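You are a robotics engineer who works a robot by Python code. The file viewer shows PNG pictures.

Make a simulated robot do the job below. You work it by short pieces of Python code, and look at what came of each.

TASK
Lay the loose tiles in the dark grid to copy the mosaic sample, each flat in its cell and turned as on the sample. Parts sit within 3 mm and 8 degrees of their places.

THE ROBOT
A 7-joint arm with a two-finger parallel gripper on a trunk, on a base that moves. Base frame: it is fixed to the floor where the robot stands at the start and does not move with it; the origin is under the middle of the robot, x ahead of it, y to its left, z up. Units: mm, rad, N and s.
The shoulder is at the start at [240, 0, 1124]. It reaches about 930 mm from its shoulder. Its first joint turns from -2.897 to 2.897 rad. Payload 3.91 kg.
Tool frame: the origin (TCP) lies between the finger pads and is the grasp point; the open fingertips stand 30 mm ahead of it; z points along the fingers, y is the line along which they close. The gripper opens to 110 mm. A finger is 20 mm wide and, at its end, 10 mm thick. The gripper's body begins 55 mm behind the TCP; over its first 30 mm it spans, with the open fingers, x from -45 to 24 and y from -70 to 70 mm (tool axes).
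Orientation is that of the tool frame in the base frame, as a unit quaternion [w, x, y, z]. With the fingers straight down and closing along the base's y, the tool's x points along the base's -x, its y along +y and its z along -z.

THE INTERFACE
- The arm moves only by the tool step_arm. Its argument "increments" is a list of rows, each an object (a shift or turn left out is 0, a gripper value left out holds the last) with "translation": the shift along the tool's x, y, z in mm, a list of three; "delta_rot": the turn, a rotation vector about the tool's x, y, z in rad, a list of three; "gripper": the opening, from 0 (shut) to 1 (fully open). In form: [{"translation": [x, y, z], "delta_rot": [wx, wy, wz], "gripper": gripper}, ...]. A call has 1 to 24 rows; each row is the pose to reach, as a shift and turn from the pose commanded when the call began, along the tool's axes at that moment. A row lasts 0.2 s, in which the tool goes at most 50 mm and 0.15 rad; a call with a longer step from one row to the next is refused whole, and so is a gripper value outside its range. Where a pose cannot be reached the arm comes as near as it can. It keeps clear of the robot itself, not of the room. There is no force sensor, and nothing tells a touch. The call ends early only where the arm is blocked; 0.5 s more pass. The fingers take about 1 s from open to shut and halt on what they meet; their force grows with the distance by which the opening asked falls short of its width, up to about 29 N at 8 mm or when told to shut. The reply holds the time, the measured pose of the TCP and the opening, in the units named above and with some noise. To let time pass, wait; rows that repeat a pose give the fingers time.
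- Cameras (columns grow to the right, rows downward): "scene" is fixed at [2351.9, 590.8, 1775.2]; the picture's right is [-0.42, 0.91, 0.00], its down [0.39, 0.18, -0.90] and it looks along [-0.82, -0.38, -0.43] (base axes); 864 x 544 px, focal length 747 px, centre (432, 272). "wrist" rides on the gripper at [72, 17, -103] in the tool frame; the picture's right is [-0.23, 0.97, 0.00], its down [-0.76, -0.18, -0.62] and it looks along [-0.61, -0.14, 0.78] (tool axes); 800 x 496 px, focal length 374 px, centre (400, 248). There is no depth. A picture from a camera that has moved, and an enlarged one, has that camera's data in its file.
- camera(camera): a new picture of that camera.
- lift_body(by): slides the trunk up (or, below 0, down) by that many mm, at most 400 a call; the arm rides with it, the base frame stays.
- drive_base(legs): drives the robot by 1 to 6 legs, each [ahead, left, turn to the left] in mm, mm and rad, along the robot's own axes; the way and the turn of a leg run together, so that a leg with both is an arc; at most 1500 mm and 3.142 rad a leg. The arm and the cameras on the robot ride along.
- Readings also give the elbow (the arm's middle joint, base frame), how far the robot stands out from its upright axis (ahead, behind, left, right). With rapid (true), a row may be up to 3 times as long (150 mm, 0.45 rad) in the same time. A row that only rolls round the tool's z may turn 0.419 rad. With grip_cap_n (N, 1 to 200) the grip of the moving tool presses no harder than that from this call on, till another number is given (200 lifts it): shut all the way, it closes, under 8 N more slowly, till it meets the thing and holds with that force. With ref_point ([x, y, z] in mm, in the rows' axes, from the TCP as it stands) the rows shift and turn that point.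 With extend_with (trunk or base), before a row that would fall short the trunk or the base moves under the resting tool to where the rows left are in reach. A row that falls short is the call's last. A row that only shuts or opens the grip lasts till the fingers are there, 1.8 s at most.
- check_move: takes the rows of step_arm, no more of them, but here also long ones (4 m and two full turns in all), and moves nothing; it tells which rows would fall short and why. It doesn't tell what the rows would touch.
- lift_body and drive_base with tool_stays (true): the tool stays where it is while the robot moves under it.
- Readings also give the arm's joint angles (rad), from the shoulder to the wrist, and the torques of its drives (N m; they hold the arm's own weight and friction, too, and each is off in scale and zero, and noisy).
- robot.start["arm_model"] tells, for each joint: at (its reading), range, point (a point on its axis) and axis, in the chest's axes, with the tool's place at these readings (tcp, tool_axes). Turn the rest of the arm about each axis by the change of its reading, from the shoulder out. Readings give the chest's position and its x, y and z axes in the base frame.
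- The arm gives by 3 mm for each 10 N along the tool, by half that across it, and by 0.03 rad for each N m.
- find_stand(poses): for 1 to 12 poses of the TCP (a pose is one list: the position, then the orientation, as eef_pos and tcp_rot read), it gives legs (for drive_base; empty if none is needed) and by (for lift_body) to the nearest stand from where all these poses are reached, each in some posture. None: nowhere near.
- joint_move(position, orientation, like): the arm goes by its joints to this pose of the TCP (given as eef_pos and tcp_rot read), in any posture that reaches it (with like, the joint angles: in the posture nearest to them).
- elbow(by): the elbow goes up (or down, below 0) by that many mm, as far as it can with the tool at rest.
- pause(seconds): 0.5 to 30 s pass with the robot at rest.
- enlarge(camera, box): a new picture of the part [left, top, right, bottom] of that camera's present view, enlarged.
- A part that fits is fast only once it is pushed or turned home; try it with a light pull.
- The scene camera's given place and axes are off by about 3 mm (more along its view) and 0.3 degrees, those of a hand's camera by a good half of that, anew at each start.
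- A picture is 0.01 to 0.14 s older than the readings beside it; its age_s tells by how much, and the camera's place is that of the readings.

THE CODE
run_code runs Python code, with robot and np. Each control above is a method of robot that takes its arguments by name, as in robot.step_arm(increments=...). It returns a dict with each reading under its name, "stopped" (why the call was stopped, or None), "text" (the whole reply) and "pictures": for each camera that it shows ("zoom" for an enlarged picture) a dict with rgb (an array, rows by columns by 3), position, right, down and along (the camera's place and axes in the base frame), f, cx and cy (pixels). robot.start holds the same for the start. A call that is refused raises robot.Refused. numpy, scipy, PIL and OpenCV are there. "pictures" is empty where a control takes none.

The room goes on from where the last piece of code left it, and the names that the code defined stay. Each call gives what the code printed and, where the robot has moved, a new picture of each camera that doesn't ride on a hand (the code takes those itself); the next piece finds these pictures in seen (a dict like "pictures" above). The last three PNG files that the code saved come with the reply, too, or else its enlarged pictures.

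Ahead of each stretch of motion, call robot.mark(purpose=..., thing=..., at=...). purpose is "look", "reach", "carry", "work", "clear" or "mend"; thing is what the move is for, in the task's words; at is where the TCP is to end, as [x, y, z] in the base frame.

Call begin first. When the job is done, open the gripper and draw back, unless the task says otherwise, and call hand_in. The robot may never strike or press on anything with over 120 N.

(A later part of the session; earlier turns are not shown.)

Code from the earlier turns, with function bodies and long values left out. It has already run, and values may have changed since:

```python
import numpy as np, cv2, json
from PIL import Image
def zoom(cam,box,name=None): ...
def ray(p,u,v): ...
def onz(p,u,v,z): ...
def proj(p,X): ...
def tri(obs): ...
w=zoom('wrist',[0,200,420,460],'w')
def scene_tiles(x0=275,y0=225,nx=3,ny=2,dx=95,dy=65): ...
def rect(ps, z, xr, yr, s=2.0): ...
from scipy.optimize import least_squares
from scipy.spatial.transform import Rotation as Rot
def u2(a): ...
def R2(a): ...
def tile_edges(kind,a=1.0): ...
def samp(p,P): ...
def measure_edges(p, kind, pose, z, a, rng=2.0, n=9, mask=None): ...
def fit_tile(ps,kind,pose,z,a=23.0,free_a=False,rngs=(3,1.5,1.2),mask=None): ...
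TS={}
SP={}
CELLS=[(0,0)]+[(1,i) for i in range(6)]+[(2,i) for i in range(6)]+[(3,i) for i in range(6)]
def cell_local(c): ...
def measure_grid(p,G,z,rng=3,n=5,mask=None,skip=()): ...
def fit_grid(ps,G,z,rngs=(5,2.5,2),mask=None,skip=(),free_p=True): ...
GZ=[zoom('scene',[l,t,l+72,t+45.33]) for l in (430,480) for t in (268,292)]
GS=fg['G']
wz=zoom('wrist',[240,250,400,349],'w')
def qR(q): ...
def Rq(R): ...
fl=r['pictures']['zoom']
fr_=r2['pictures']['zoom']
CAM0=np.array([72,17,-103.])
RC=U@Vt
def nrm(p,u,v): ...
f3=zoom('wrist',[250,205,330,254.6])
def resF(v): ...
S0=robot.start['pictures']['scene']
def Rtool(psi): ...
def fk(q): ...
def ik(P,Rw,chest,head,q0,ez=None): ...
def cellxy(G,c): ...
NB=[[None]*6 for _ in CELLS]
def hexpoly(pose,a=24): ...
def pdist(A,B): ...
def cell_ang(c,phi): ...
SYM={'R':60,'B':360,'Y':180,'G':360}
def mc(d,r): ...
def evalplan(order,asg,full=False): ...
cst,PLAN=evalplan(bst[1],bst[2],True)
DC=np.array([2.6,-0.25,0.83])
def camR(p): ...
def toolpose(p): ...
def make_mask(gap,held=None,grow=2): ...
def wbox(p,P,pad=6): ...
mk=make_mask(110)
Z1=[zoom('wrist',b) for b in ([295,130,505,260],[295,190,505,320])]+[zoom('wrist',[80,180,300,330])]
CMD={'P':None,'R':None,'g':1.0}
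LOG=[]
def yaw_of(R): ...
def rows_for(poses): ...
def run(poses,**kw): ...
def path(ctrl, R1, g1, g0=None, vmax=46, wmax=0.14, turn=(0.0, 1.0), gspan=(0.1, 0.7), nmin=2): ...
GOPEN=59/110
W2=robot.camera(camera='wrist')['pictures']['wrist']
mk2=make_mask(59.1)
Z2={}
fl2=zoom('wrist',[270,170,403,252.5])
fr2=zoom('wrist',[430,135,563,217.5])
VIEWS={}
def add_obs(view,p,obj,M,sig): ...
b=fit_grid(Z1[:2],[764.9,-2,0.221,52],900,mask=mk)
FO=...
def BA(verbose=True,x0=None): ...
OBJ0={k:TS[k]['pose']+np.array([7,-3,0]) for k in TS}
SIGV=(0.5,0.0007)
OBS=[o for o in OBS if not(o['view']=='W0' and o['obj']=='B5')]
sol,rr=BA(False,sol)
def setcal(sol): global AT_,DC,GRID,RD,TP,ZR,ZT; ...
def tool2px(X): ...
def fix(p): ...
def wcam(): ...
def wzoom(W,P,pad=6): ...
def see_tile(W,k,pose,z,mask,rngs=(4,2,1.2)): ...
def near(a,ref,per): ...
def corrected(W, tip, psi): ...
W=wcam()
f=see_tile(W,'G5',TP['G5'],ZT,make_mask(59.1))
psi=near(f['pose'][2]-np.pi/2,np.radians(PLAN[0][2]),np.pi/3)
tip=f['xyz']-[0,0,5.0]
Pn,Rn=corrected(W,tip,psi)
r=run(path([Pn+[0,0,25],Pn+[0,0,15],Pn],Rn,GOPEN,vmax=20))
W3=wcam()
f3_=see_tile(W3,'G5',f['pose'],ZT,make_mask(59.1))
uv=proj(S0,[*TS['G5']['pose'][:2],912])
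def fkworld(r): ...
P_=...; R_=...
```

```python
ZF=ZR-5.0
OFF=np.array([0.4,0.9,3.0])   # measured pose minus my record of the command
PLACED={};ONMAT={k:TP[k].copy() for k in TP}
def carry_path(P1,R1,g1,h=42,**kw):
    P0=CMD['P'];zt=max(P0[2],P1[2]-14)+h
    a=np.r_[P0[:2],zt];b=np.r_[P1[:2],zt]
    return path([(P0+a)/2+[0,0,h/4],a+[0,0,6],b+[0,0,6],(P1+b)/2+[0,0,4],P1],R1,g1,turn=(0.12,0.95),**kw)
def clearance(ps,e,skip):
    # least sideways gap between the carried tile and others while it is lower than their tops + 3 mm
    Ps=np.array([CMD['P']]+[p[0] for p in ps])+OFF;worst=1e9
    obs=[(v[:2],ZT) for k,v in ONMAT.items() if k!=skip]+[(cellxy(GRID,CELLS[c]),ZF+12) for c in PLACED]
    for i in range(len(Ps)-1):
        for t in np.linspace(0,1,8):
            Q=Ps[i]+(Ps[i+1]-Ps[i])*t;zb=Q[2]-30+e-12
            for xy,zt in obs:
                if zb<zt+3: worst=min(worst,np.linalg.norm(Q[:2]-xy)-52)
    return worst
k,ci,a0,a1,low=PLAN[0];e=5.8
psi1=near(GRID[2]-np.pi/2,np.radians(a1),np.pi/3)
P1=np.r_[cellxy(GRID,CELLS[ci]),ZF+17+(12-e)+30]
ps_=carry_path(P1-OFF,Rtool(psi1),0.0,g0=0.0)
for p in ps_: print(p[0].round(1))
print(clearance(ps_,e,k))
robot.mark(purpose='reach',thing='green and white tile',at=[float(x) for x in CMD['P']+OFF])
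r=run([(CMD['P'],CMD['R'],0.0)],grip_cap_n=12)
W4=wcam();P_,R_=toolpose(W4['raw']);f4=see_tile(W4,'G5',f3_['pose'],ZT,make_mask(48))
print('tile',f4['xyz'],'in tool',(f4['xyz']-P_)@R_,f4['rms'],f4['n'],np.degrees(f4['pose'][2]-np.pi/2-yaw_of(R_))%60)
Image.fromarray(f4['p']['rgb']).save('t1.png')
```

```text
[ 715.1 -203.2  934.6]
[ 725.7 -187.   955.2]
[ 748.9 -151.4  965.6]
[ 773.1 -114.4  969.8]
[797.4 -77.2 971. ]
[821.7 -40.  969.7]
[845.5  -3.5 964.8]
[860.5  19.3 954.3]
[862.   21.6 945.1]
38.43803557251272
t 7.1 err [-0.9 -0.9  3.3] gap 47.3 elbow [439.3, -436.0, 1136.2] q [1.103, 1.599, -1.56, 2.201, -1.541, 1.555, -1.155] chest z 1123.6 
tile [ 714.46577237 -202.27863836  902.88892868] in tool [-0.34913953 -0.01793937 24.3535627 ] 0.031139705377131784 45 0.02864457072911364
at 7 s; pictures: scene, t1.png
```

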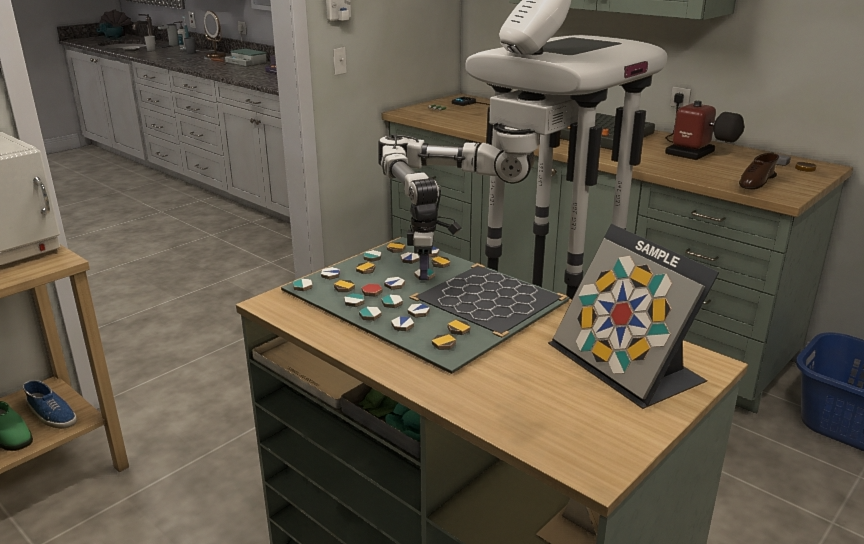

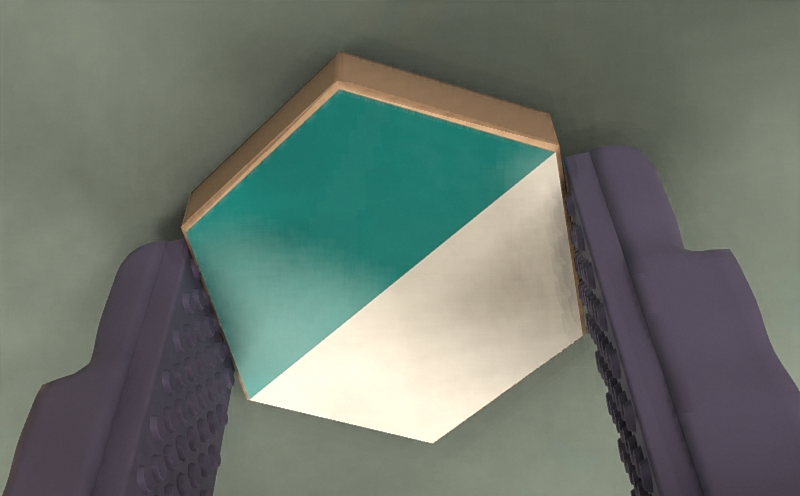

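```python
ps_=carry_path(P1-OFF,Rtool(psi1),0.0,g0=0.0,vmax=40)
robot.mark(purpose='carry',thing='green and white tile',at=[float(P1[0]),float(P1[1]),float(P1[2]-17)])
r=run(ps_);del ONMAT['G5']
def held(W,k,th_tool,e=5.0):
    # fit the held tile in tool coordinates (flipped so that z is up); gives centre of top face in the tool frame, and its yaw offset
    P,R=toolpose(W['raw']);psi=yaw_of(R)
    p=wzoom(W,P+np.c_[hexpoly(np.array([0,0,np.pi/2]),31),np.full(6,30-e)]@R.T)
    F=np.diag([-1.,1,-1]);A=F@R.T;q=dict(p);q['position']=A@(p['position']-P)
    for n_ in('right','down','along'): q[n_]=A@p[n_]
    f=fit_tile([q],k[0],[0,0,th_tool],e-30,AT_,True,rngs=(4,2,1.2),mask=make_mask(48.5,grow=0))
    C=q['position'];X=C+(np.r_[f['pose'][:2],e-30]-C)*AT_/f['a']
    # tilt from a free 3D fit
    M=f['M'];Q=np.array([x[3] for x in M]);D=Q-C;m=np.array([x[0] for x in M]);nn=np.array([x[1] for x in M]);bb=np.array([x[2]=='b' for x in M])*sol['a'][2]
    def res(v):
        Rt=Rot.from_rotvec([v[3],v[4],0]).as_matrix()@Rot.from_euler('z',v[5]).as_matrix()
        c=(C-v[:3])@Rt;d=D@Rt;L=c[:2]-d[:,:2]*(c[2]/d[:,2])[:,None]
        return np.r_[((L-m*AT_)*nn).sum(1)-bb,v[3:5]*2]
    so=least_squares(res,np.r_[X,0,0,f['pose'][2]],loss='cauchy',f_scale=0.1)
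    return dict(c=F@X,dyaw=f['pose'][2]-th_tool,tilt=np.degrees(so.x[3:5]),c3=F@so.x[:3],rms=f['rms'],n=f['n'],p=p)
th_tool=near(np.pi/2,f4['pose'][2]-yaw_of(R_),np.pi/3)
W5=wcam();H=held(W5,'G5',th_tool,5.7);print({a:b for a,b in H.items() if a!='p'})
P_,R_=toolpose(W5['raw']);print(P_,P_-CMD['P'],Rot.from_matrix(CMD['R'].T@R_).as_rotvec())
mk5=make_mask(47.3,held=H['c'])
gz=[fix(zoom('wrist',b)) for b in ([230,20,570,231],[0,0,400,248],[400,0,800,248])]
for z in (ZR-1,ZR,ZR+1):
    b=fit_grid(gz,GRID,z,rngs=(4,2,1.5),mask=mk5);print(z,b['G'].round(3),b['rms'],b['n'],cellxy(b['G'],CELLS[ci]))
Image.fromarray(W5['rgb']).save('w.png');Image.fromarray(gz[0]['rgb']).save('t1.png')
```

```text
t 9.7 err [-0.2 -2.   1.2] gap 47.4 elbow [650.6, -273.4, 1156.6] q [0.34, 1.648, -1.574, 1.688, -1.496, 1.559, -0.749] chest z 1125.9 
{'c': array([-0.20803399, -0.00956986, 24.05454762]), 'dyaw': np.float64(0.0024456924063462893), 'tilt': array([-0.2393737 , -0.78839186]), 'c3': array([-0.62762657, -0.07721477, 24.84785832]), 'rms': np.float64(0.05087598596528044), 'n': 45}
[862.81212218  20.83964466 945.7147681 ] [ 0.82176393 -0.80317377  0.57284099] [-0.00321854  0.00043549 -0.00263046]
898.9419271103184 [760.741   0.837   0.221  52.236] 0.1910722408482202 122 [862.67201871  23.7361995 ]
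899.9419271103184 [761.412   1.481   0.221  51.89 ] 0.18957429372961102 122 [862.66723793  24.23008742]
900.9419271103184 [762.083   2.126   0.221  51.544] 0.18794748708665762 122 [862.66247707  24.72398569]
at 10 s; pictures: scene, w.png, t1.png
```

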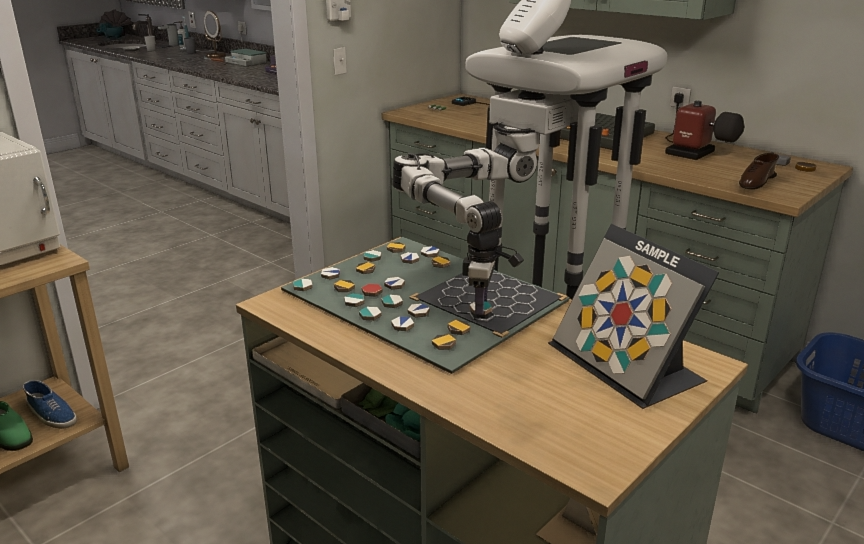

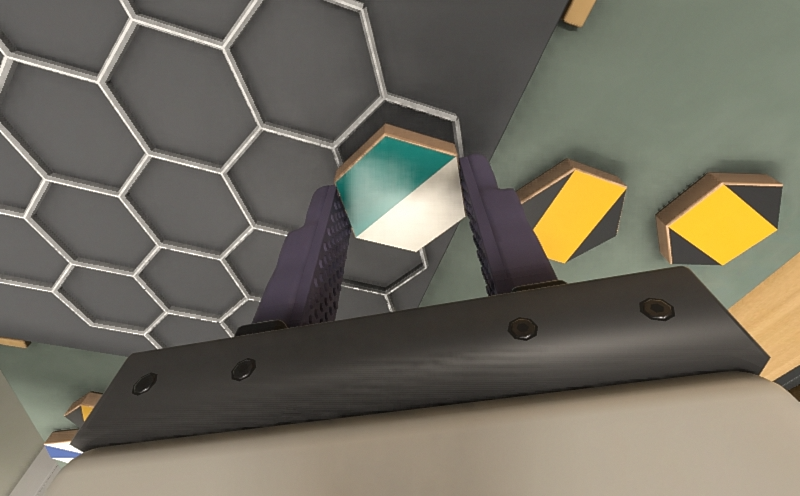

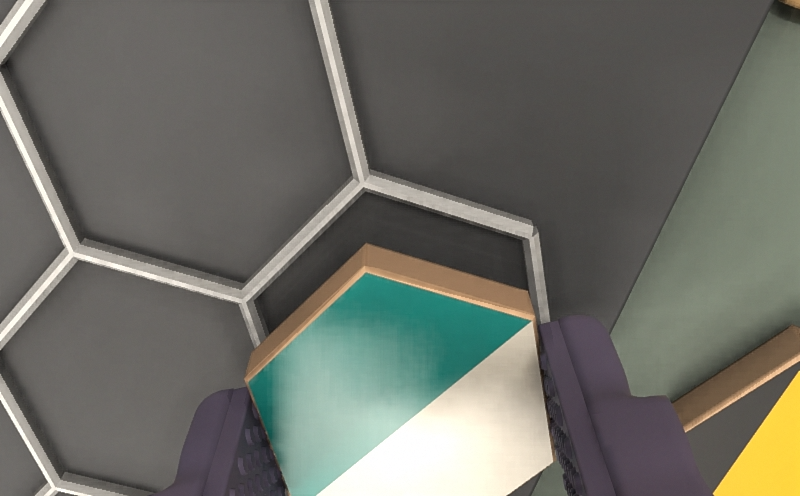

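```python
def see_grid(W,mask,boxes=([200,0,600,248],[0,0,400,248],[400,0,800,248],[0,120,400,368]),G0=None):
    gz=[fix(zoom('wrist',b)) for b in boxes]
    b=fit_grid(gz,GRID if G0 is None else G0,ZR,rngs=(4,2,1.5),mask=mask,skip=[CELLS[c] for c in PLACED])
    if b is None: return None
    C=W['position'];s_=52.0/b['G'][3];X=C+(np.r_[b['G'][:2],ZR]-C)*s_
    b['G52']=np.r_[X[:2],b['G'][2],52.0];b['z']=X[2];b['gz']=gz;return b
def place_error(W,H,b,ci):
    P,R=toolpose(W['raw']);bot=P+R@(H['c']+[0,0,12])
    d=np.r_[cellxy(b['G52'],CELLS[ci]),b['z']-5.0]-bot
    dy=near(b['G52'][2]-(yaw_of(R)+np.pi/2+H['dyaw']),0,np.pi/3)
    return d,dy
def Rz(a): return Rot.from_euler('z',a).as_matrix()
b=see_grid(W5,mk5);d,dy=place_error(W5,H,b,ci);print(b['G52'],b['z'],d,np.degrees(dy))
Pn=CMD['P']+d+[0,0,7.0];Rn=Rz(dy)@CMD['R']
r=run(path([np.r_[Pn[:2],Pn[2]+5],Pn],Rn,0.0,vmax=6))
W6=wcam();H=held(W6,'G5',th_tool,5.7);b=see_grid(W6,make_mask(47.3,held=H['c']));d,dy=place_error(W6,H,b,ci)
print(H['c'],b['G52'],b['z'],b['n'],b['rms'],'left',d,np.degrees(dy))
Image.fromarray(b['gz'][0]['rgb']).save('t1.png')
```

```text
[761.16971766   1.25533812   0.22066518  52.        ] 899.5978064900835 [ -0.3107356    3.34313983 -15.06248364] -0.3160299471979795
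t 10.4 err [ 0.9 -2.4  2.6] gap 47.4 elbow [652.0, -270.7, 1149.7] q [0.33, 1.641, -1.585, 1.681, -1.506, 1.55, -0.737] chest z 1125.9 
[-0.20528407 -0.01498524 24.04790494] [760.15573845  -0.23747303   0.21963429  52.        ] 899.9180914942029 220 0.02834371334427742 left [-1.58965018 -0.18132365 -7.49909616] 0.1820798183293065
at 10 s; pictures: scene, t1.png
```

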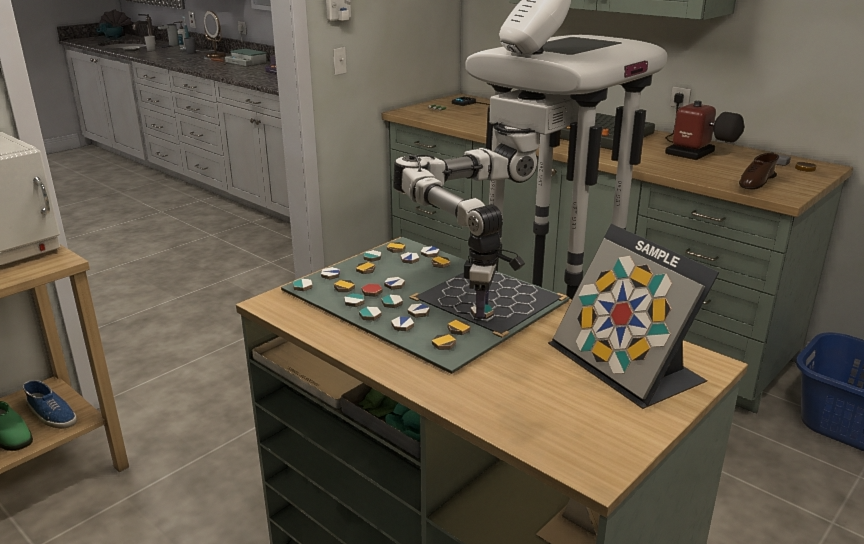

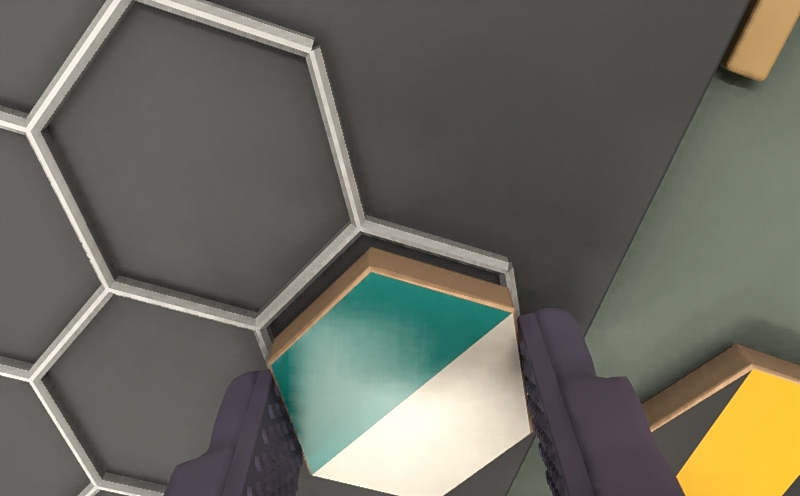

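```python
Pn=CMD['P']+d+[0,0,0.5];Rn=Rz(dy)@CMD['R']
r=run([(Pn+[0,0,5],Rn,0.0),(Pn+[0,0,2],Rn,0.0),(Pn,Rn,0.0)])
W7=wcam();H=held(W7,'G5',th_tool,5.7);b=see_grid(W7,make_mask(47.3,held=H['c']));d,dy=place_error(W7,H,b,ci)
print(H['c'],H['tilt'],b['G52'],b['z'],b['n'],b['rms'],'left',d,np.degrees(dy))
Image.fromarray(b['gz'][0]['rgb']).save('t1.png')
uv=proj(S0,[*cellxy(GS,CELLS[ci]),912]);zoom('scene',[uv[0]-30,uv[1]-22,uv[0]+30,uv[1]+16],'t2')
```

```text
t 11.4 err [ 1.  -2.5  2.7] gap 47.4 elbow [652.8, -272.6, 1146.2] q [0.332, 1.632, -1.595, 1.689, -1.515, 1.539, -0.73] chest z 1126.0 
[-0.20240167 -0.01217051 24.03994329] [-0.22383008 -0.85977146] [760.22496299  -0.016381     0.22242132  52.        ] 899.3758921956969 204 0.05667336212119803 left [ 0.16828915 -0.68771423 -1.42947039] 0.21824240965550082
at 11 s; pictures: scene, t1.png, t2.png
```

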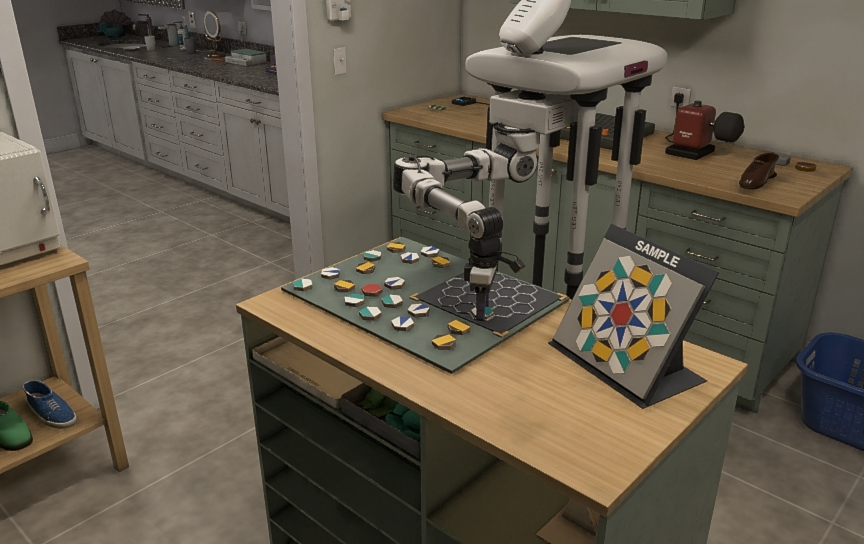

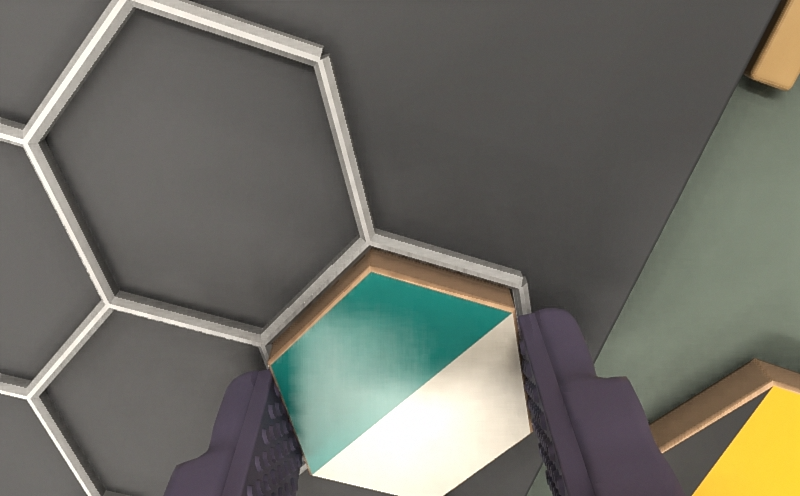

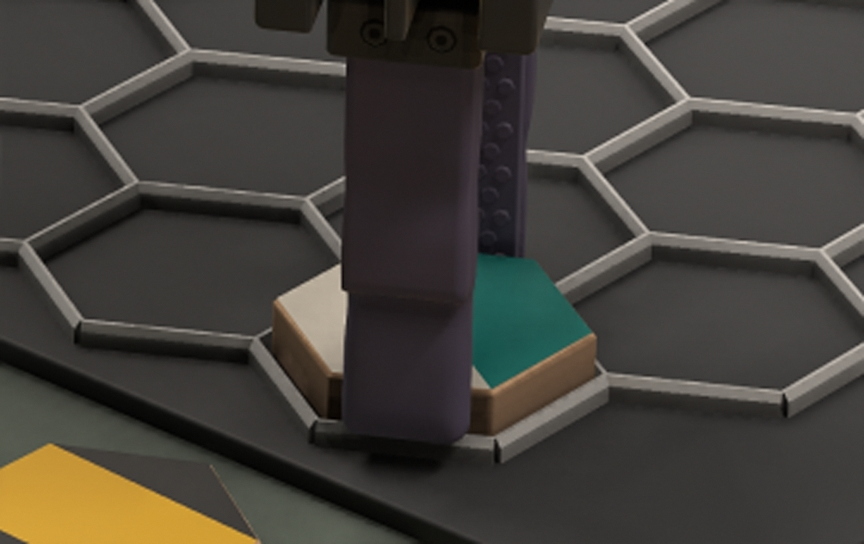

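```python
NAME={'G':'green and white tile','Y':'yellow band tile','B':'blue point tile','R':'red centre tile'}
OFF=np.array([0.4,0.0,2.2])
def fl_(v): return [float(x) for x in v]
def release():
    robot.mark(purpose='clear',thing=NAME[CUR['k'][0]],at=fl_(CMD['P']+OFF))
    run([(CMD['P'],CMD['R'],GOPEN)]);PLACED[CUR['ci']]=CUR['k']
def goto_tile(i,hover=14):
    k,ci,a0,a1,low=PLAN[i];t_=ONMAT[k];psi=near(t_[2]-np.pi/2,np.radians(a0),np.pi/3)
    P1=np.r_[t_[:2],ZT+30+hover];ps_=carry_path(P1-OFF,Rtool(psi),GOPEN,h=34,vmax=42)
    ck=robot.check_move(increments=rows_for(ps_))['text']
    if 'every row is in reach' not in ck: print(ck);raise RuntimeError('reach')
    robot.mark(purpose='reach',thing=NAME[k[0]],at=fl_(P1-[0,0,hover+4.5]))
    run(ps_);CUR.update(k=k,ci=ci,i=i,low=low,psi=psi)
    W=wcam();f=see_tile(W,k,t_,ZT,make_mask(59),rngs=(5,3,1.5,1.2));CUR.update(W=W,f=f)
    P,R=toolpose(W['raw'])
    print(k,'seen',f['xyz'].round(2),'vs map',(f['xyz']-np.r_[t_[:2],ZT]).round(2),'in tool',((f['xyz']-P)@R).round(2),'dyaw',round(np.degrees(near(f['pose'][2]-np.pi/2-yaw_of(R),0,np.pi/3)),2),'rms',round(f['rms'],2),f['n'],'pose-cmd',(P-CMD['P']).round(1))
    Image.fromarray(W['rgb']).save('w.png')
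CUR=dict(k='G5',ci=ci)
release()
W8=wcam();f8=see_tile(W8,'G5',np.r_[cellxy(GRID,CELLS[ci]),GRID[2]+2*np.pi/3],ZF+12,make_mask(59));b=see_grid(W8,make_mask(59))
print('laid',f8['xyz']-np.r_[cellxy(b['G52'],CELLS[ci]),b['z']],np.degrees(f8['pose'][2]-b['G52'][2]),f8['rms'],f8['n'])
Image.fromarray(f8['p']['rgb']).save('t1.png')
goto_tile(1)
```

```text
t 12.2 err [ 0.1 -1.2  2.9] gap 59.5 elbow [652.8, -272.6, 1146.2] q [0.332, 1.632, -1.597, 1.693, -1.517, 1.538, -0.73] chest z 1125.9 
laid [-0.40292169  0.35490827  7.67693697] 119.63801310439769 0.025883049188313512 63
t 16.0 err [-0.2 -1.1  2.1] gap 59.5 elbow [555.8, -380.0, 1142.8] q [0.733, 1.623, -1.583, 0.885, -1.522, 1.59, -1.876] chest z 1123.8 
G4 seen [ 908.09 -467.21  902.95] vs map [-0.06 -0.77  0.18] in tool [ 0.19 -0.72 43.48] dyaw -0.2 rms 0.05 63 pose-cmd [ 0.9 -1.   1.9]
at 16 s; pictures: scene, t1.png, w.png
```

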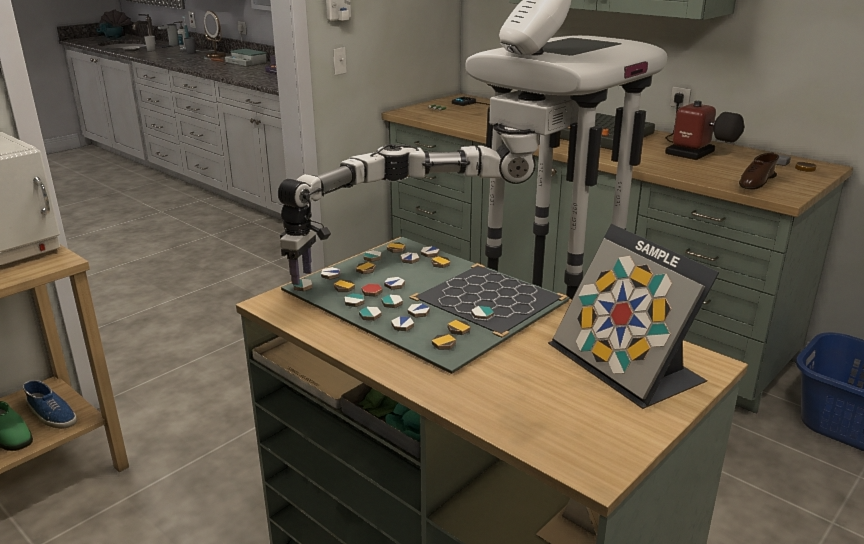

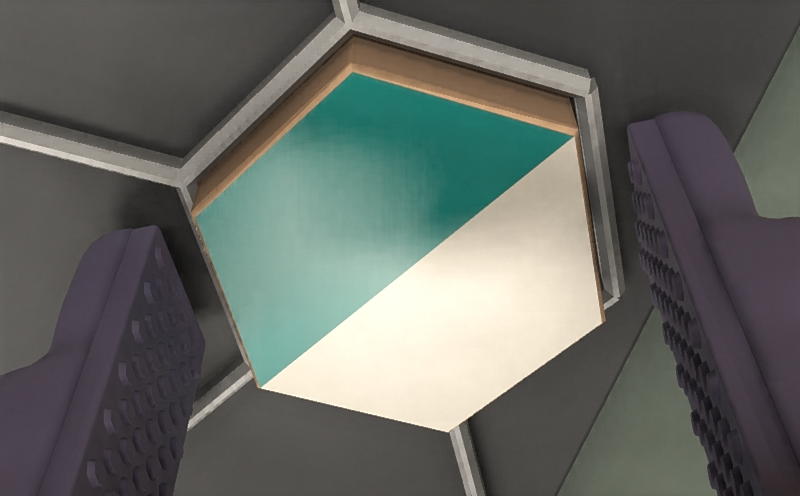

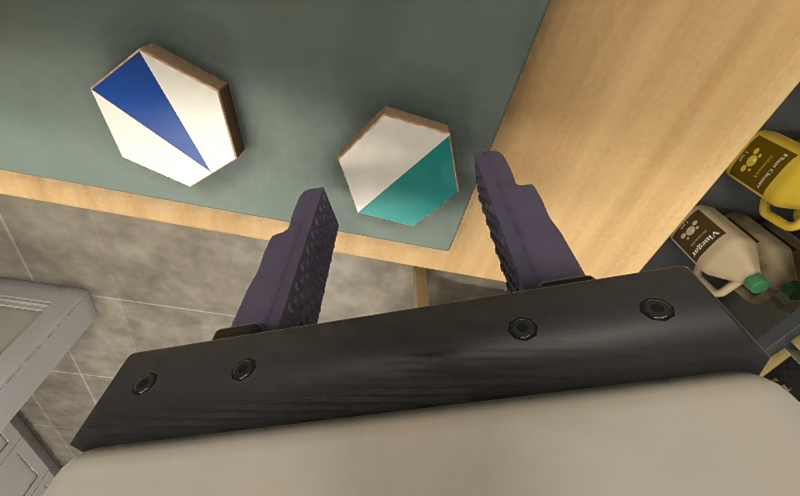

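```python
RIM=4.3;ZF=ZR-RIM;OFFG=np.array([0.8,-0.8,1.8]);ERRG=[]
def look_tile():
    k=CUR['k'];W=wcam();f=see_tile(W,k,ONMAT[k],ZT,make_mask(59),rngs=(4,2,1.2));P,R=toolpose(W['raw'])
    c=(f['xyz']-P)@R;dy=near(f['pose'][2]-np.pi/2-yaw_of(R),0,np.pi/3);CUR.update(W=W,f=f,c=c,dy=dy,th_tool=near(np.pi/2,f['pose'][2]-yaw_of(R),np.pi/3))
    print(k,'in tool',c.round(2),'dyaw',round(np.degrees(dy),2),'vs map',(f['xyz']-np.r_[ONMAT[k][:2],ZT]).round(1),'rms',round(f['rms'],2),f['n'],'pose-cmd',(P-CMD['P']).round(1))
    assert f['rms']<0.35 and f['n']>=30
    return c,dy
def descend(e=4.8):
    c,dy=look_tile();P,R=toolpose(CUR['W']['raw'])
    d=CUR['f']['xyz']+[0,0,30-e]-P;Pn=CMD['P']+d
    run(path([np.r_[Pn[:2],Pn[2]+0.6*abs(d[2])],Pn],Rz(dy)@CMD['R'],GOPEN,vmax=12))
def grip(erange=(3.6,6.2),e=4.8):
    c,dy=look_tile()
    if not erange[0]<=30-c[2]<=erange[1] or abs(c[0])>3 or abs(c[1])>4:
        P,R=toolpose(CUR['W']['raw']);run([(CMD['P']+CUR['f']['xyz']+[0,0,30-e]-P,CMD['R'],GOPEN)]);c,dy=look_tile()
    r=run([(CMD['P'],CMD['R'],0.0)],grip_cap_n=12);assert 46<r['finger_gap']<48.6
    H=held(wcam(),CUR['k'],CUR['th_tool'],30-c[2]);CUR['H']=H;print('held',H['c'].round(2),round(np.degrees(H['dyaw']),2),H['tilt'].round(1))
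def target_psi(i):
    k,ci,a0,a1,low=PLAN[i];psi1=near(GRID[2]-np.pi/2,np.radians(a1),np.pi/3)
    err=near(np.degrees(psi1+CUR['th_tool'])-cell_ang(CELLS[ci],np.degrees(GRID[2])),0,SYM[k[0]]);assert abs(err)<2,err
    return psi1
def carry(hb=None):
    i=CUR['i'];k,ci,a0,a1,low=PLAN[i];H=CUR['H'];R1=Rtool(target_psi(i)-H['dyaw'])
    if hb is None: hb=14.5 if any(n in PLACED for n in NB[ci]) else 9
    P1=np.r_[cellxy(GRID,CELLS[ci]),ZF+hb]-R1@(H['c']+[0,0,12])
    ps_=carry_path(P1-OFFG,R1,0.0,g0=0.0,vmax=42,h=44);cl=clearance(ps_,30-H['c'][2],k)
    ck=robot.check_move(increments=rows_for(ps_))['text']
    if 'every row is in reach' not in ck: print(ck);raise RuntimeError('reach')
    print('rows',len(ps_),'clear',round(cl,1));assert cl>-0.8
    robot.mark(purpose='carry',thing=NAME[k[0]],at=fl_(P1-[0,0,hb]))
    r=run(ps_);ONMAT.pop(k);assert 46<r['finger_gap']<48.6
    d,dy=look_place();ERRG.append(np.r_[d[:2],d[2]+hb]);return d,dy
def laid_pose(ci,G):
    return np.r_[cellxy(G,CELLS[ci]),np.radians(cell_ang(CELLS[ci],np.degrees(G[2])))]
def grid_mask(W,mask):
    # also hide what the laid tiles cover
    m=np.zeros((992,1600),np.uint8)
    for c in PLACED:
        hp=hexpoly(laid_pose(c,GRID),25.0);P=np.r_[np.c_[hp,np.full(6,ZF+12)],np.c_[hp,np.full(6,ZR)]]
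        if ((P-W['position'])@W['along']).min()<20: continue
        cv2.fillConvexPoly(m,cv2.convexHull((proj(W,P)*2).astype(np.int32)),1)
    def f(p,P):
        uv=proj(W,P)*2
        return mask(p,P)|(m[np.clip(uv[:,1].astype(int),0,991),np.clip(uv[:,0].astype(int),0,1599)]>0)
    return f
LAID={}
def see_board(W,mask,skip=None):
    # grid pose in this view from the free rims and the tiles laid so far
    gz=[fix(zoom('wrist',b)) for b in ([200,0,600,248],[0,0,400,248],[400,0,800,248],[0,130,400,378],[400,100,800,348])]
    gm=grid_mask(W,mask);C=W['position'];G=GRID.copy();Ms=[]
    b=fit_grid(gz,G,ZR,rngs=(4,2,1.5),mask=gm,skip=[CELLS[c] for c in PLACED])
    cx=cellxy(GRID,CELLS[CUR['ci']])
    if b is not None:
        for x in b['M']: Ms.append((x[0]*52,x[1],x[3]-C,0.0,1.0))
    nt=0
    for c,k in PLACED.items():
        if c==skip: continue
        t_=laid_pose(c,GRID);uv=proj(W,np.r_[t_[:2],ZF+12])
        if (np.r_[t_[:2],ZF+12]-C)@W['along']<20 or not(-30<uv[0]<830 and -30<uv[1]<350) or np.linalg.norm(t_[:2]-cx)>150: continue
        f=fit_tile([wzoom(W,np.c_[hexpoly(t_,30),np.full(6,ZF+12)])],k[0],t_,ZF+12,AT_,False,rngs=(3,1.5,1.2),mask=mask)
        if f is None or f['rms']>0.4: continue
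        lp=laid_pose(c,np.array([0,0,0,52.]))+LAID.get(c,np.zeros(3));nt+=1
        for x in f['M']: Ms.append((lp[:2]+R2(lp[2])@(x[0]*AT_+x[1]*(x[2]=='b')*sol['a'][2]),R2(lp[2])@x[1],x[3]-C,12-RIM,0.5))
    m=np.array([x[0] for x in Ms]);nn=np.array([x[1] for x in Ms]);D=np.array([x[2] for x in Ms]);hh=np.array([x[3] for x in Ms]);wt=np.array([x[4] for x in Ms])
    wt=wt/np.maximum(1,np.linalg.norm(m-cell_local(CELLS[CUR['ci']])*52,axis=1)/60)
    def res(v):
        Q=C[:2]+D[:,:2]*((v[3]+hh-C[2])/D[:,2])[:,None]
        return np.r_[wt*(((Q-v[:2])@R2(v[2])-m)*nn).sum(1),0.15*(v[3]-ZR),30*(v[2]-GRID[2]),0.1*(v[:2]-GRID[:2])]
    so=least_squares(res,np.r_[GRID[:3],ZR],loss='cauchy',f_scale=0.25)
    return dict(G52=np.r_[so.x[:3],52.],z=so.x[3],n=0 if b is None else b['n'],nt=nt,rms=np.sqrt(np.mean(np.minimum(so.fun**2,1))),gz=gz)
def look_place():
    W=wcam();H=held(W,CUR['k'],CUR['th_tool'],30-CUR['H']['c'][2]);b=see_board(W,make_mask(47.3,held=H['c']))
    P,R=toolpose(W['raw']);bot=P+R@(H['c']+[0,0,12])
    d=np.r_[cellxy(b['G52'],CELLS[CUR['ci']]),b['z']-RIM]-bot;dy=near(b['G52'][2]-(yaw_of(R)+np.pi/2+H['dyaw']),0,np.pi/3)
    print('  to go',d.round(2),round(np.degrees(dy),2),'| held',H['c'].round(2),H['tilt'].round(1),'| grid',(cellxy(b['G52'],CELLS[CUR['ci']])-cellxy(GRID,CELLS[CUR['ci']])).round(1),round(b['z']-ZR,1),b['n'],b['nt'],round(b['rms'],2))
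    CUR.update(W=W,Hn=H,b=b,d=d,dyp=dy)
    assert np.linalg.norm(H['c']-CUR['H']['c'])<1.5 and H['rms']<0.3
    return d,dy
def lower(hb):
    d,dy=CUR['d'],CUR['dyp'];Pn=CMD['P']+d+[0,0,hb];Rn=Rz(dy if abs(dy)>0.006 else 0)@CMD['R'];dz=CMD['P'][2]-Pn[2]
    run([(Pn+[0,0,0.7*dz],Rn,0.0),(Pn+[0,0,0.25*dz],Rn,0.0),(Pn,Rn,0.0)]);return look_place()
def check_laid():
    W=wcam();ci=CUR['ci'];mk_=make_mask(59.3);b=see_board(W,mk_,skip=ci)
    f=see_tile(W,CUR['k'],laid_pose(ci,b['G52']),ZF+12,mk_);lp=laid_pose(ci,b['G52'])
    e_=f['xyz']-np.r_[lp[:2],b['z']-RIM+12];da=near(f['pose'][2]-lp[2],0,2*np.pi)
    print('LAID',CUR['k'],CELLS[ci],e_.round(2),round(np.degrees(da),2),'rms',round(f['rms'],2),f['n'])
    Image.fromarray(b['gz'][0]['rgb']).save('t1.png')
    LAID[ci]=np.r_[np.clip(e_[:2]@R2(GRID[2]),-0.6,0.6),np.clip(da,-0.02,0.02)]
    assert np.linalg.norm(e_[:2])<1.6 and abs(e_[2])<1.0
LAID[PLAN[0][1]]=np.r_[np.array([-0.4,0.35])@R2(GRID[2]),-0.006]
descend();grip();carry()
Image.fromarray(CUR['W']['rgb']).save('w.png')
```

```text
G4 in tool [ 0.19 -0.72 43.48] dyaw -0.2 vs map [-0.1 -0.8  0.2] rms 0.05 63 pose-cmd [ 0.9 -1.   1.9]
t 16.9 err [0.9 0.  3.5] gap 59.5 elbow [554.1, -379.1, 1131.4] q [0.737, 1.6, -1.595, 0.897, -1.532, 1.566, -1.869] chest z 1123.8 
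G4 in tool [-0.86 -0.54 25.81] dyaw -0.26 vs map [-0.5 -0.2  0.1] rms 0.03 63 pose-cmd [0.7 0.6 2.4]
t 18.0 err [ 0.9 -0.3  3.5] gap 47.6 elbow [554.1, -379.1, 1131.4] q [0.737, 1.6, -1.595, 0.895, -1.532, 1.566, -1.869] chest z 1123.8 
held [-0.56 -0.11 25.86] -0.13 [-0.6  0.5]
rows 20 clear 39.7
t 22.3 err [-1.8  0.2  1.1] gap 47.2 elbow [642.8, -277.7, 1190.6] q [0.361, 1.749, -1.599, 2.215, -1.445, 1.447, 0.792] chest z 1127.0 
  to go [ 1.02 -0.31 -8.43] -0.08 | held [-0.3   0.01 25.47] [-0.1 -0. ] | grid [ 0.2 -0.4] 0.0 180 0 0.08
at 22 s; pictures: scene, w.png
```

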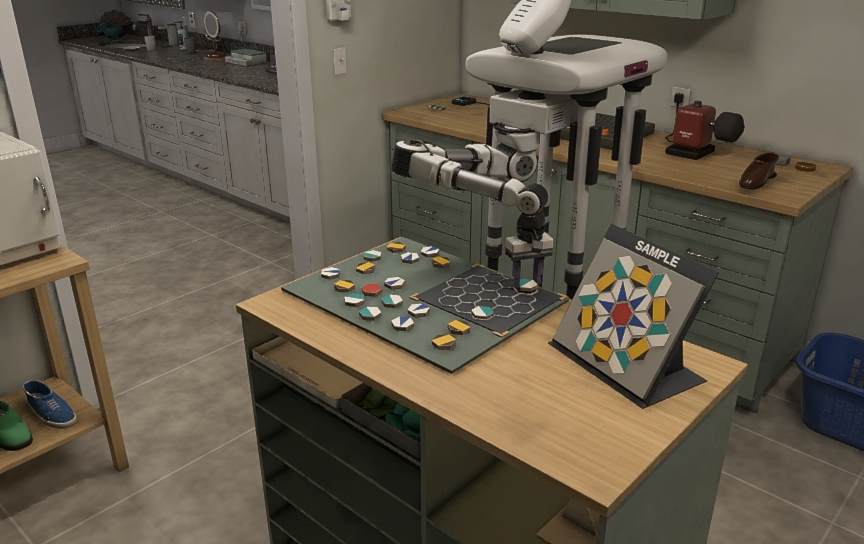

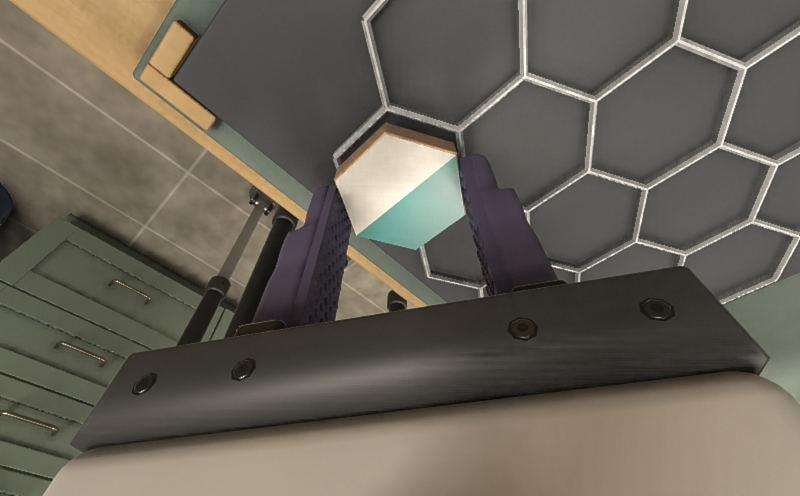

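```python
def arch(P1,R1,g1,up=10,down=20,top=None,vmax=47,wmax=0.145):
    # straight up, a round arch, straight down; eased by path length
    P0=CMD['P'];A=P0+[0,0,up];Bq=P1+[0,0,down];top=max(A[2],Bq[2])+18 if top is None else top
    L2=np.linalg.norm((Bq-A)[:2]);u_=np.r_[(Bq-A)[:2]/max(L2,1e-6),0];rx=min(70,L2/2);t=np.linspace(0,np.pi/2,60)[:,None];ez=np.array([0,0,1.])
    B=np.r_[np.linspace(P0,A,20),A+u_*rx*(1-np.cos(t))+ez*(top-A[2])*np.sin(t),(Bq-u_*rx*(1-np.cos(t))+ez*(top-Bq[2])*np.sin(t))[::-1],np.linspace(Bq,P1,20)]
    s_=np.r_[0,np.cumsum(np.linalg.norm(np.diff(B,axis=0),axis=1))];L=s_[-1]
    ss=np.linspace(0,L,3000);v=np.minimum(np.minimum(np.sqrt(9+36*ss),np.sqrt(4+20*(L-ss))),vmax);tt=np.r_[0,np.cumsum(np.diff(ss)/v[1:])]
    R0_=CMD['R'];rv=Rot.from_matrix(R0_.T@R1).as_rotvec();t0=np.interp(up*0.8,ss,tt)/tt[-1];t1_=np.interp(L-down*0.9,ss,tt)/tt[-1]
    for N in range(int(np.ceil(tt[-1])),25):
        u=np.arange(N+1)/N;sN=np.interp(u*tt[-1],tt,ss);Pp=np.stack([np.interp(sN,s_,B[:,k]) for k in range(3)],1)
        x=np.clip((u-t0)/(t1_-t0),0,1);a=0.15;w_=np.where(x<a,x*x/(2*a),np.where(x>1-a,(1-a)-(1-x)**2/(2*a),x-a/2))/(1-a)
        if np.diff(w_).max()*np.linalg.norm(rv)<=wmax: break
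    else: raise RuntimeError('too long')
    return [(Pp[i],R0_@Rot.from_rotvec(rv*w_[i]).as_matrix(),g1) for i in range(1,N+1)]
def checked(ps_):
    ck=robot.check_move(increments=rows_for(ps_))['text']
    if 'every row is in reach' not in ck: print(ck);raise RuntimeError('reach')
    return ps_
OFFT=np.array([0.6,0.4,2.6])
def goto_grasp(i,e=4.8):
    k,ci,a0,a1,low=PLAN[i];t_=ONMAT[k];psi=near(t_[2]-np.pi/2,np.radians(a0),np.pi/3)
    P1=np.r_[t_[:2],ZT+30-e];ps_=checked(arch(P1-OFFT,Rtool(psi),GOPEN,up=12,down=18))
    robot.mark(purpose='reach',thing=NAME[k[0]],at=fl_(P1))
    print('rows',len(ps_));run(ps_);CUR.clear();CUR.update(k=k,ci=ci,i=i,low=low,psi=psi)
def carry(hb=None):
    i=CUR['i'];k,ci,a0,a1,low=PLAN[i];H=CUR['H'];R1=Rtool(target_psi(i)-H['dyaw'])
    if hb is None: hb=14.5 if any(n in PLACED for n in NB[ci]) else 9
    P1=np.r_[cellxy(GRID,CELLS[ci]),ZF+hb]-R1@(H['c']+[0,0,12])
    ps_=checked(arch(P1-OFFG,R1,0.0,up=16,down=20-hb));cl=clearance(ps_,30-H['c'][2],k)
    print('rows',len(ps_),'clear',round(cl,1));assert cl>-0.8
    robot.mark(purpose='carry',thing=NAME[k[0]],at=fl_(P1-[0,0,hb]))
    r=run(ps_);ONMAT.pop(k);assert 46<r['finger_gap']<48.6
    d,dy=look_place();ERRG.append(np.r_[d[:2],d[2]+hb]);return d,dy
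lower(0.3)
assert CUR['d'][2]>-2.2
release();check_laid()
for p in arch(np.r_[ONMAT['Y5'][:2],925.4],Rtool(np.radians(-143)),GOPEN,up=12,down=18): print(p[0].round(1),round(np.degrees(yaw_of(p[1]))))
goto_grasp(2);look_tile();Image.fromarray(CUR['W']['rgb']).save('w.png')
```

```text
t 23.1 err [-0.6 -0.2  2.2] gap 47.2 elbow [644.1, -276.9, 1187.0] q [0.358, 1.74, -1.616, 2.208, -1.461, 1.44, 0.789] chest z 1127.2 
  to go [-0.68  0.19 -0.94] -0.2 | held [-0.29  0.   25.45] [-0.1  0. ] | grid [1.  0.7] -0.3 163 0 0.02
t 24.0 err [1.2 0.  1.4] gap 59.4 elbow [646.5, -277.2, 1185.5] q [0.36, 1.738, -1.618, 2.21, -1.464, 1.436, 0.789] chest z 1127.1 
LAID G4 (3, 2) [ 0.51 -0.27 -0.  ] 0.14 rms 0.03 63
[691.2  77.  943.3] -137
[686.5  57.6 957.2] -138
[677.1  18.8 962.4] -138
[666.8 -23.4 962.6] -139
[656.6 -65.5 962.6] -140
[ 646.4 -107.7  962.6] -141
[ 637.  -146.4  961.8] -142
[ 629.7 -176.5  956.7] -143
[ 625.1 -195.3  945.6] -143
[ 625.  -195.7  931.3] -143
[ 625.  -195.7  925.4] -143
rows 11
t 26.7 err [ 0.3 -1.1  0. ] gap 59.4 elbow [362.1, -450.8, 1159.8] q [1.307, 1.658, -1.583, 2.475, -1.529, 1.496, 0.229] chest z 1126.7 
Y5 in tool [ 1.26 -1.63 22.41] dyaw 0.06 vs map [-0.3  0.2 -0.5] rms 0.04 63 pose-cmd [ 0.2 -1.4 -0.6]
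at 27 s; pictures: scene, t1.png, w.png
```

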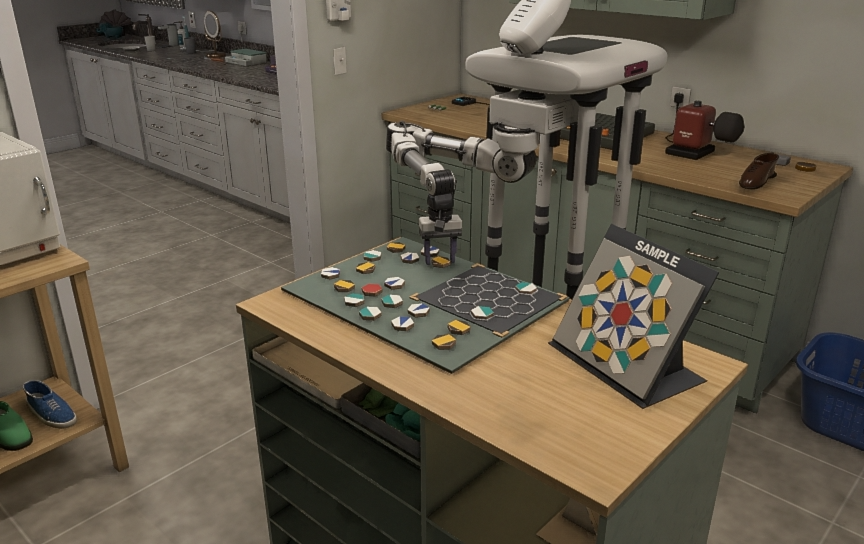

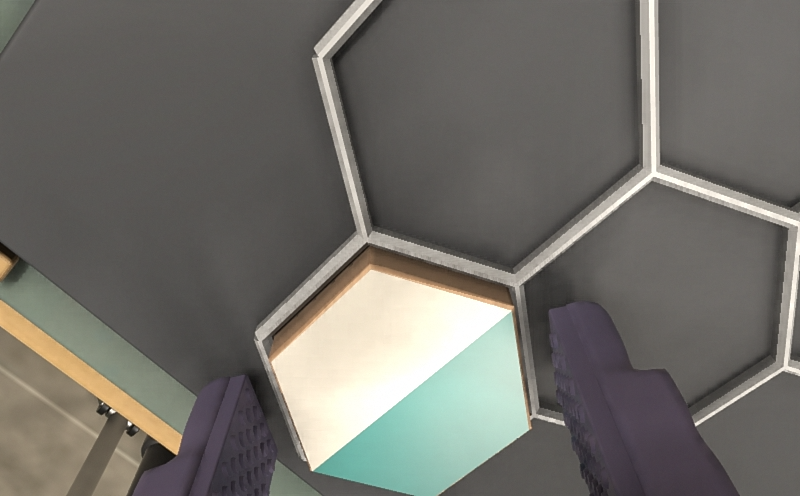

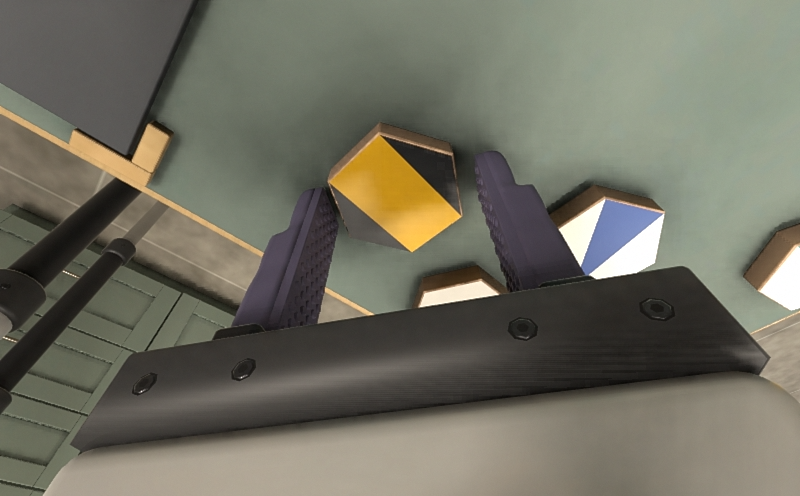

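```python
grip(erange=(3.4,6.4),e=4.8);carry()
Image.fromarray(CUR['W']['rgb']).save('w.png')
```

```text
Y5 in tool [ 1.26 -1.63 22.42] dyaw 0.07 vs map [-0.3  0.2 -0.5] rms 0.04 63 pose-cmd [ 0.2 -1.4 -0.6]
t 27.1 err [ 0.9 -1.2  0.6] gap 59.4 elbow [367.9, -447.4, 1158.0] q [1.299, 1.662, -1.574, 2.475, -1.52, 1.497, 0.237] chest z 1126.7 
Y5 in tool [-1.19  0.01 25.27] dyaw -0.01 vs map [-0.1 -0.   0.4] rms 0.11 72 pose-cmd [ 1.3 -0.9  0.3]
t 28.3 err [ 0.8 -1.2  0.5] gap 47.5 elbow [367.9, -447.4, 1158.0] q [1.299, 1.662, -1.574, 2.477, -1.52, 1.497, 0.237] chest z 1126.7 
held [-1.13  0.03 25.24] 0.06 [-0.1  0.2]
rows 9 clear -1.6
Traceback (most recent call last):
  File "code30", line 2, in <module>
    grip(erange=(3.4,6.4),e=4.8);carry()
                                 ~~~~~^^
  File "code29", line 31, in carry
    print('rows',len(ps_),'clear',round(cl,1));assert cl>-0.8
                                                      ^^^^^^^
AssertionError
at 28 s; pictures: scene, 157_zoom.png, 160_zoom.png, 163_zoom.png
```

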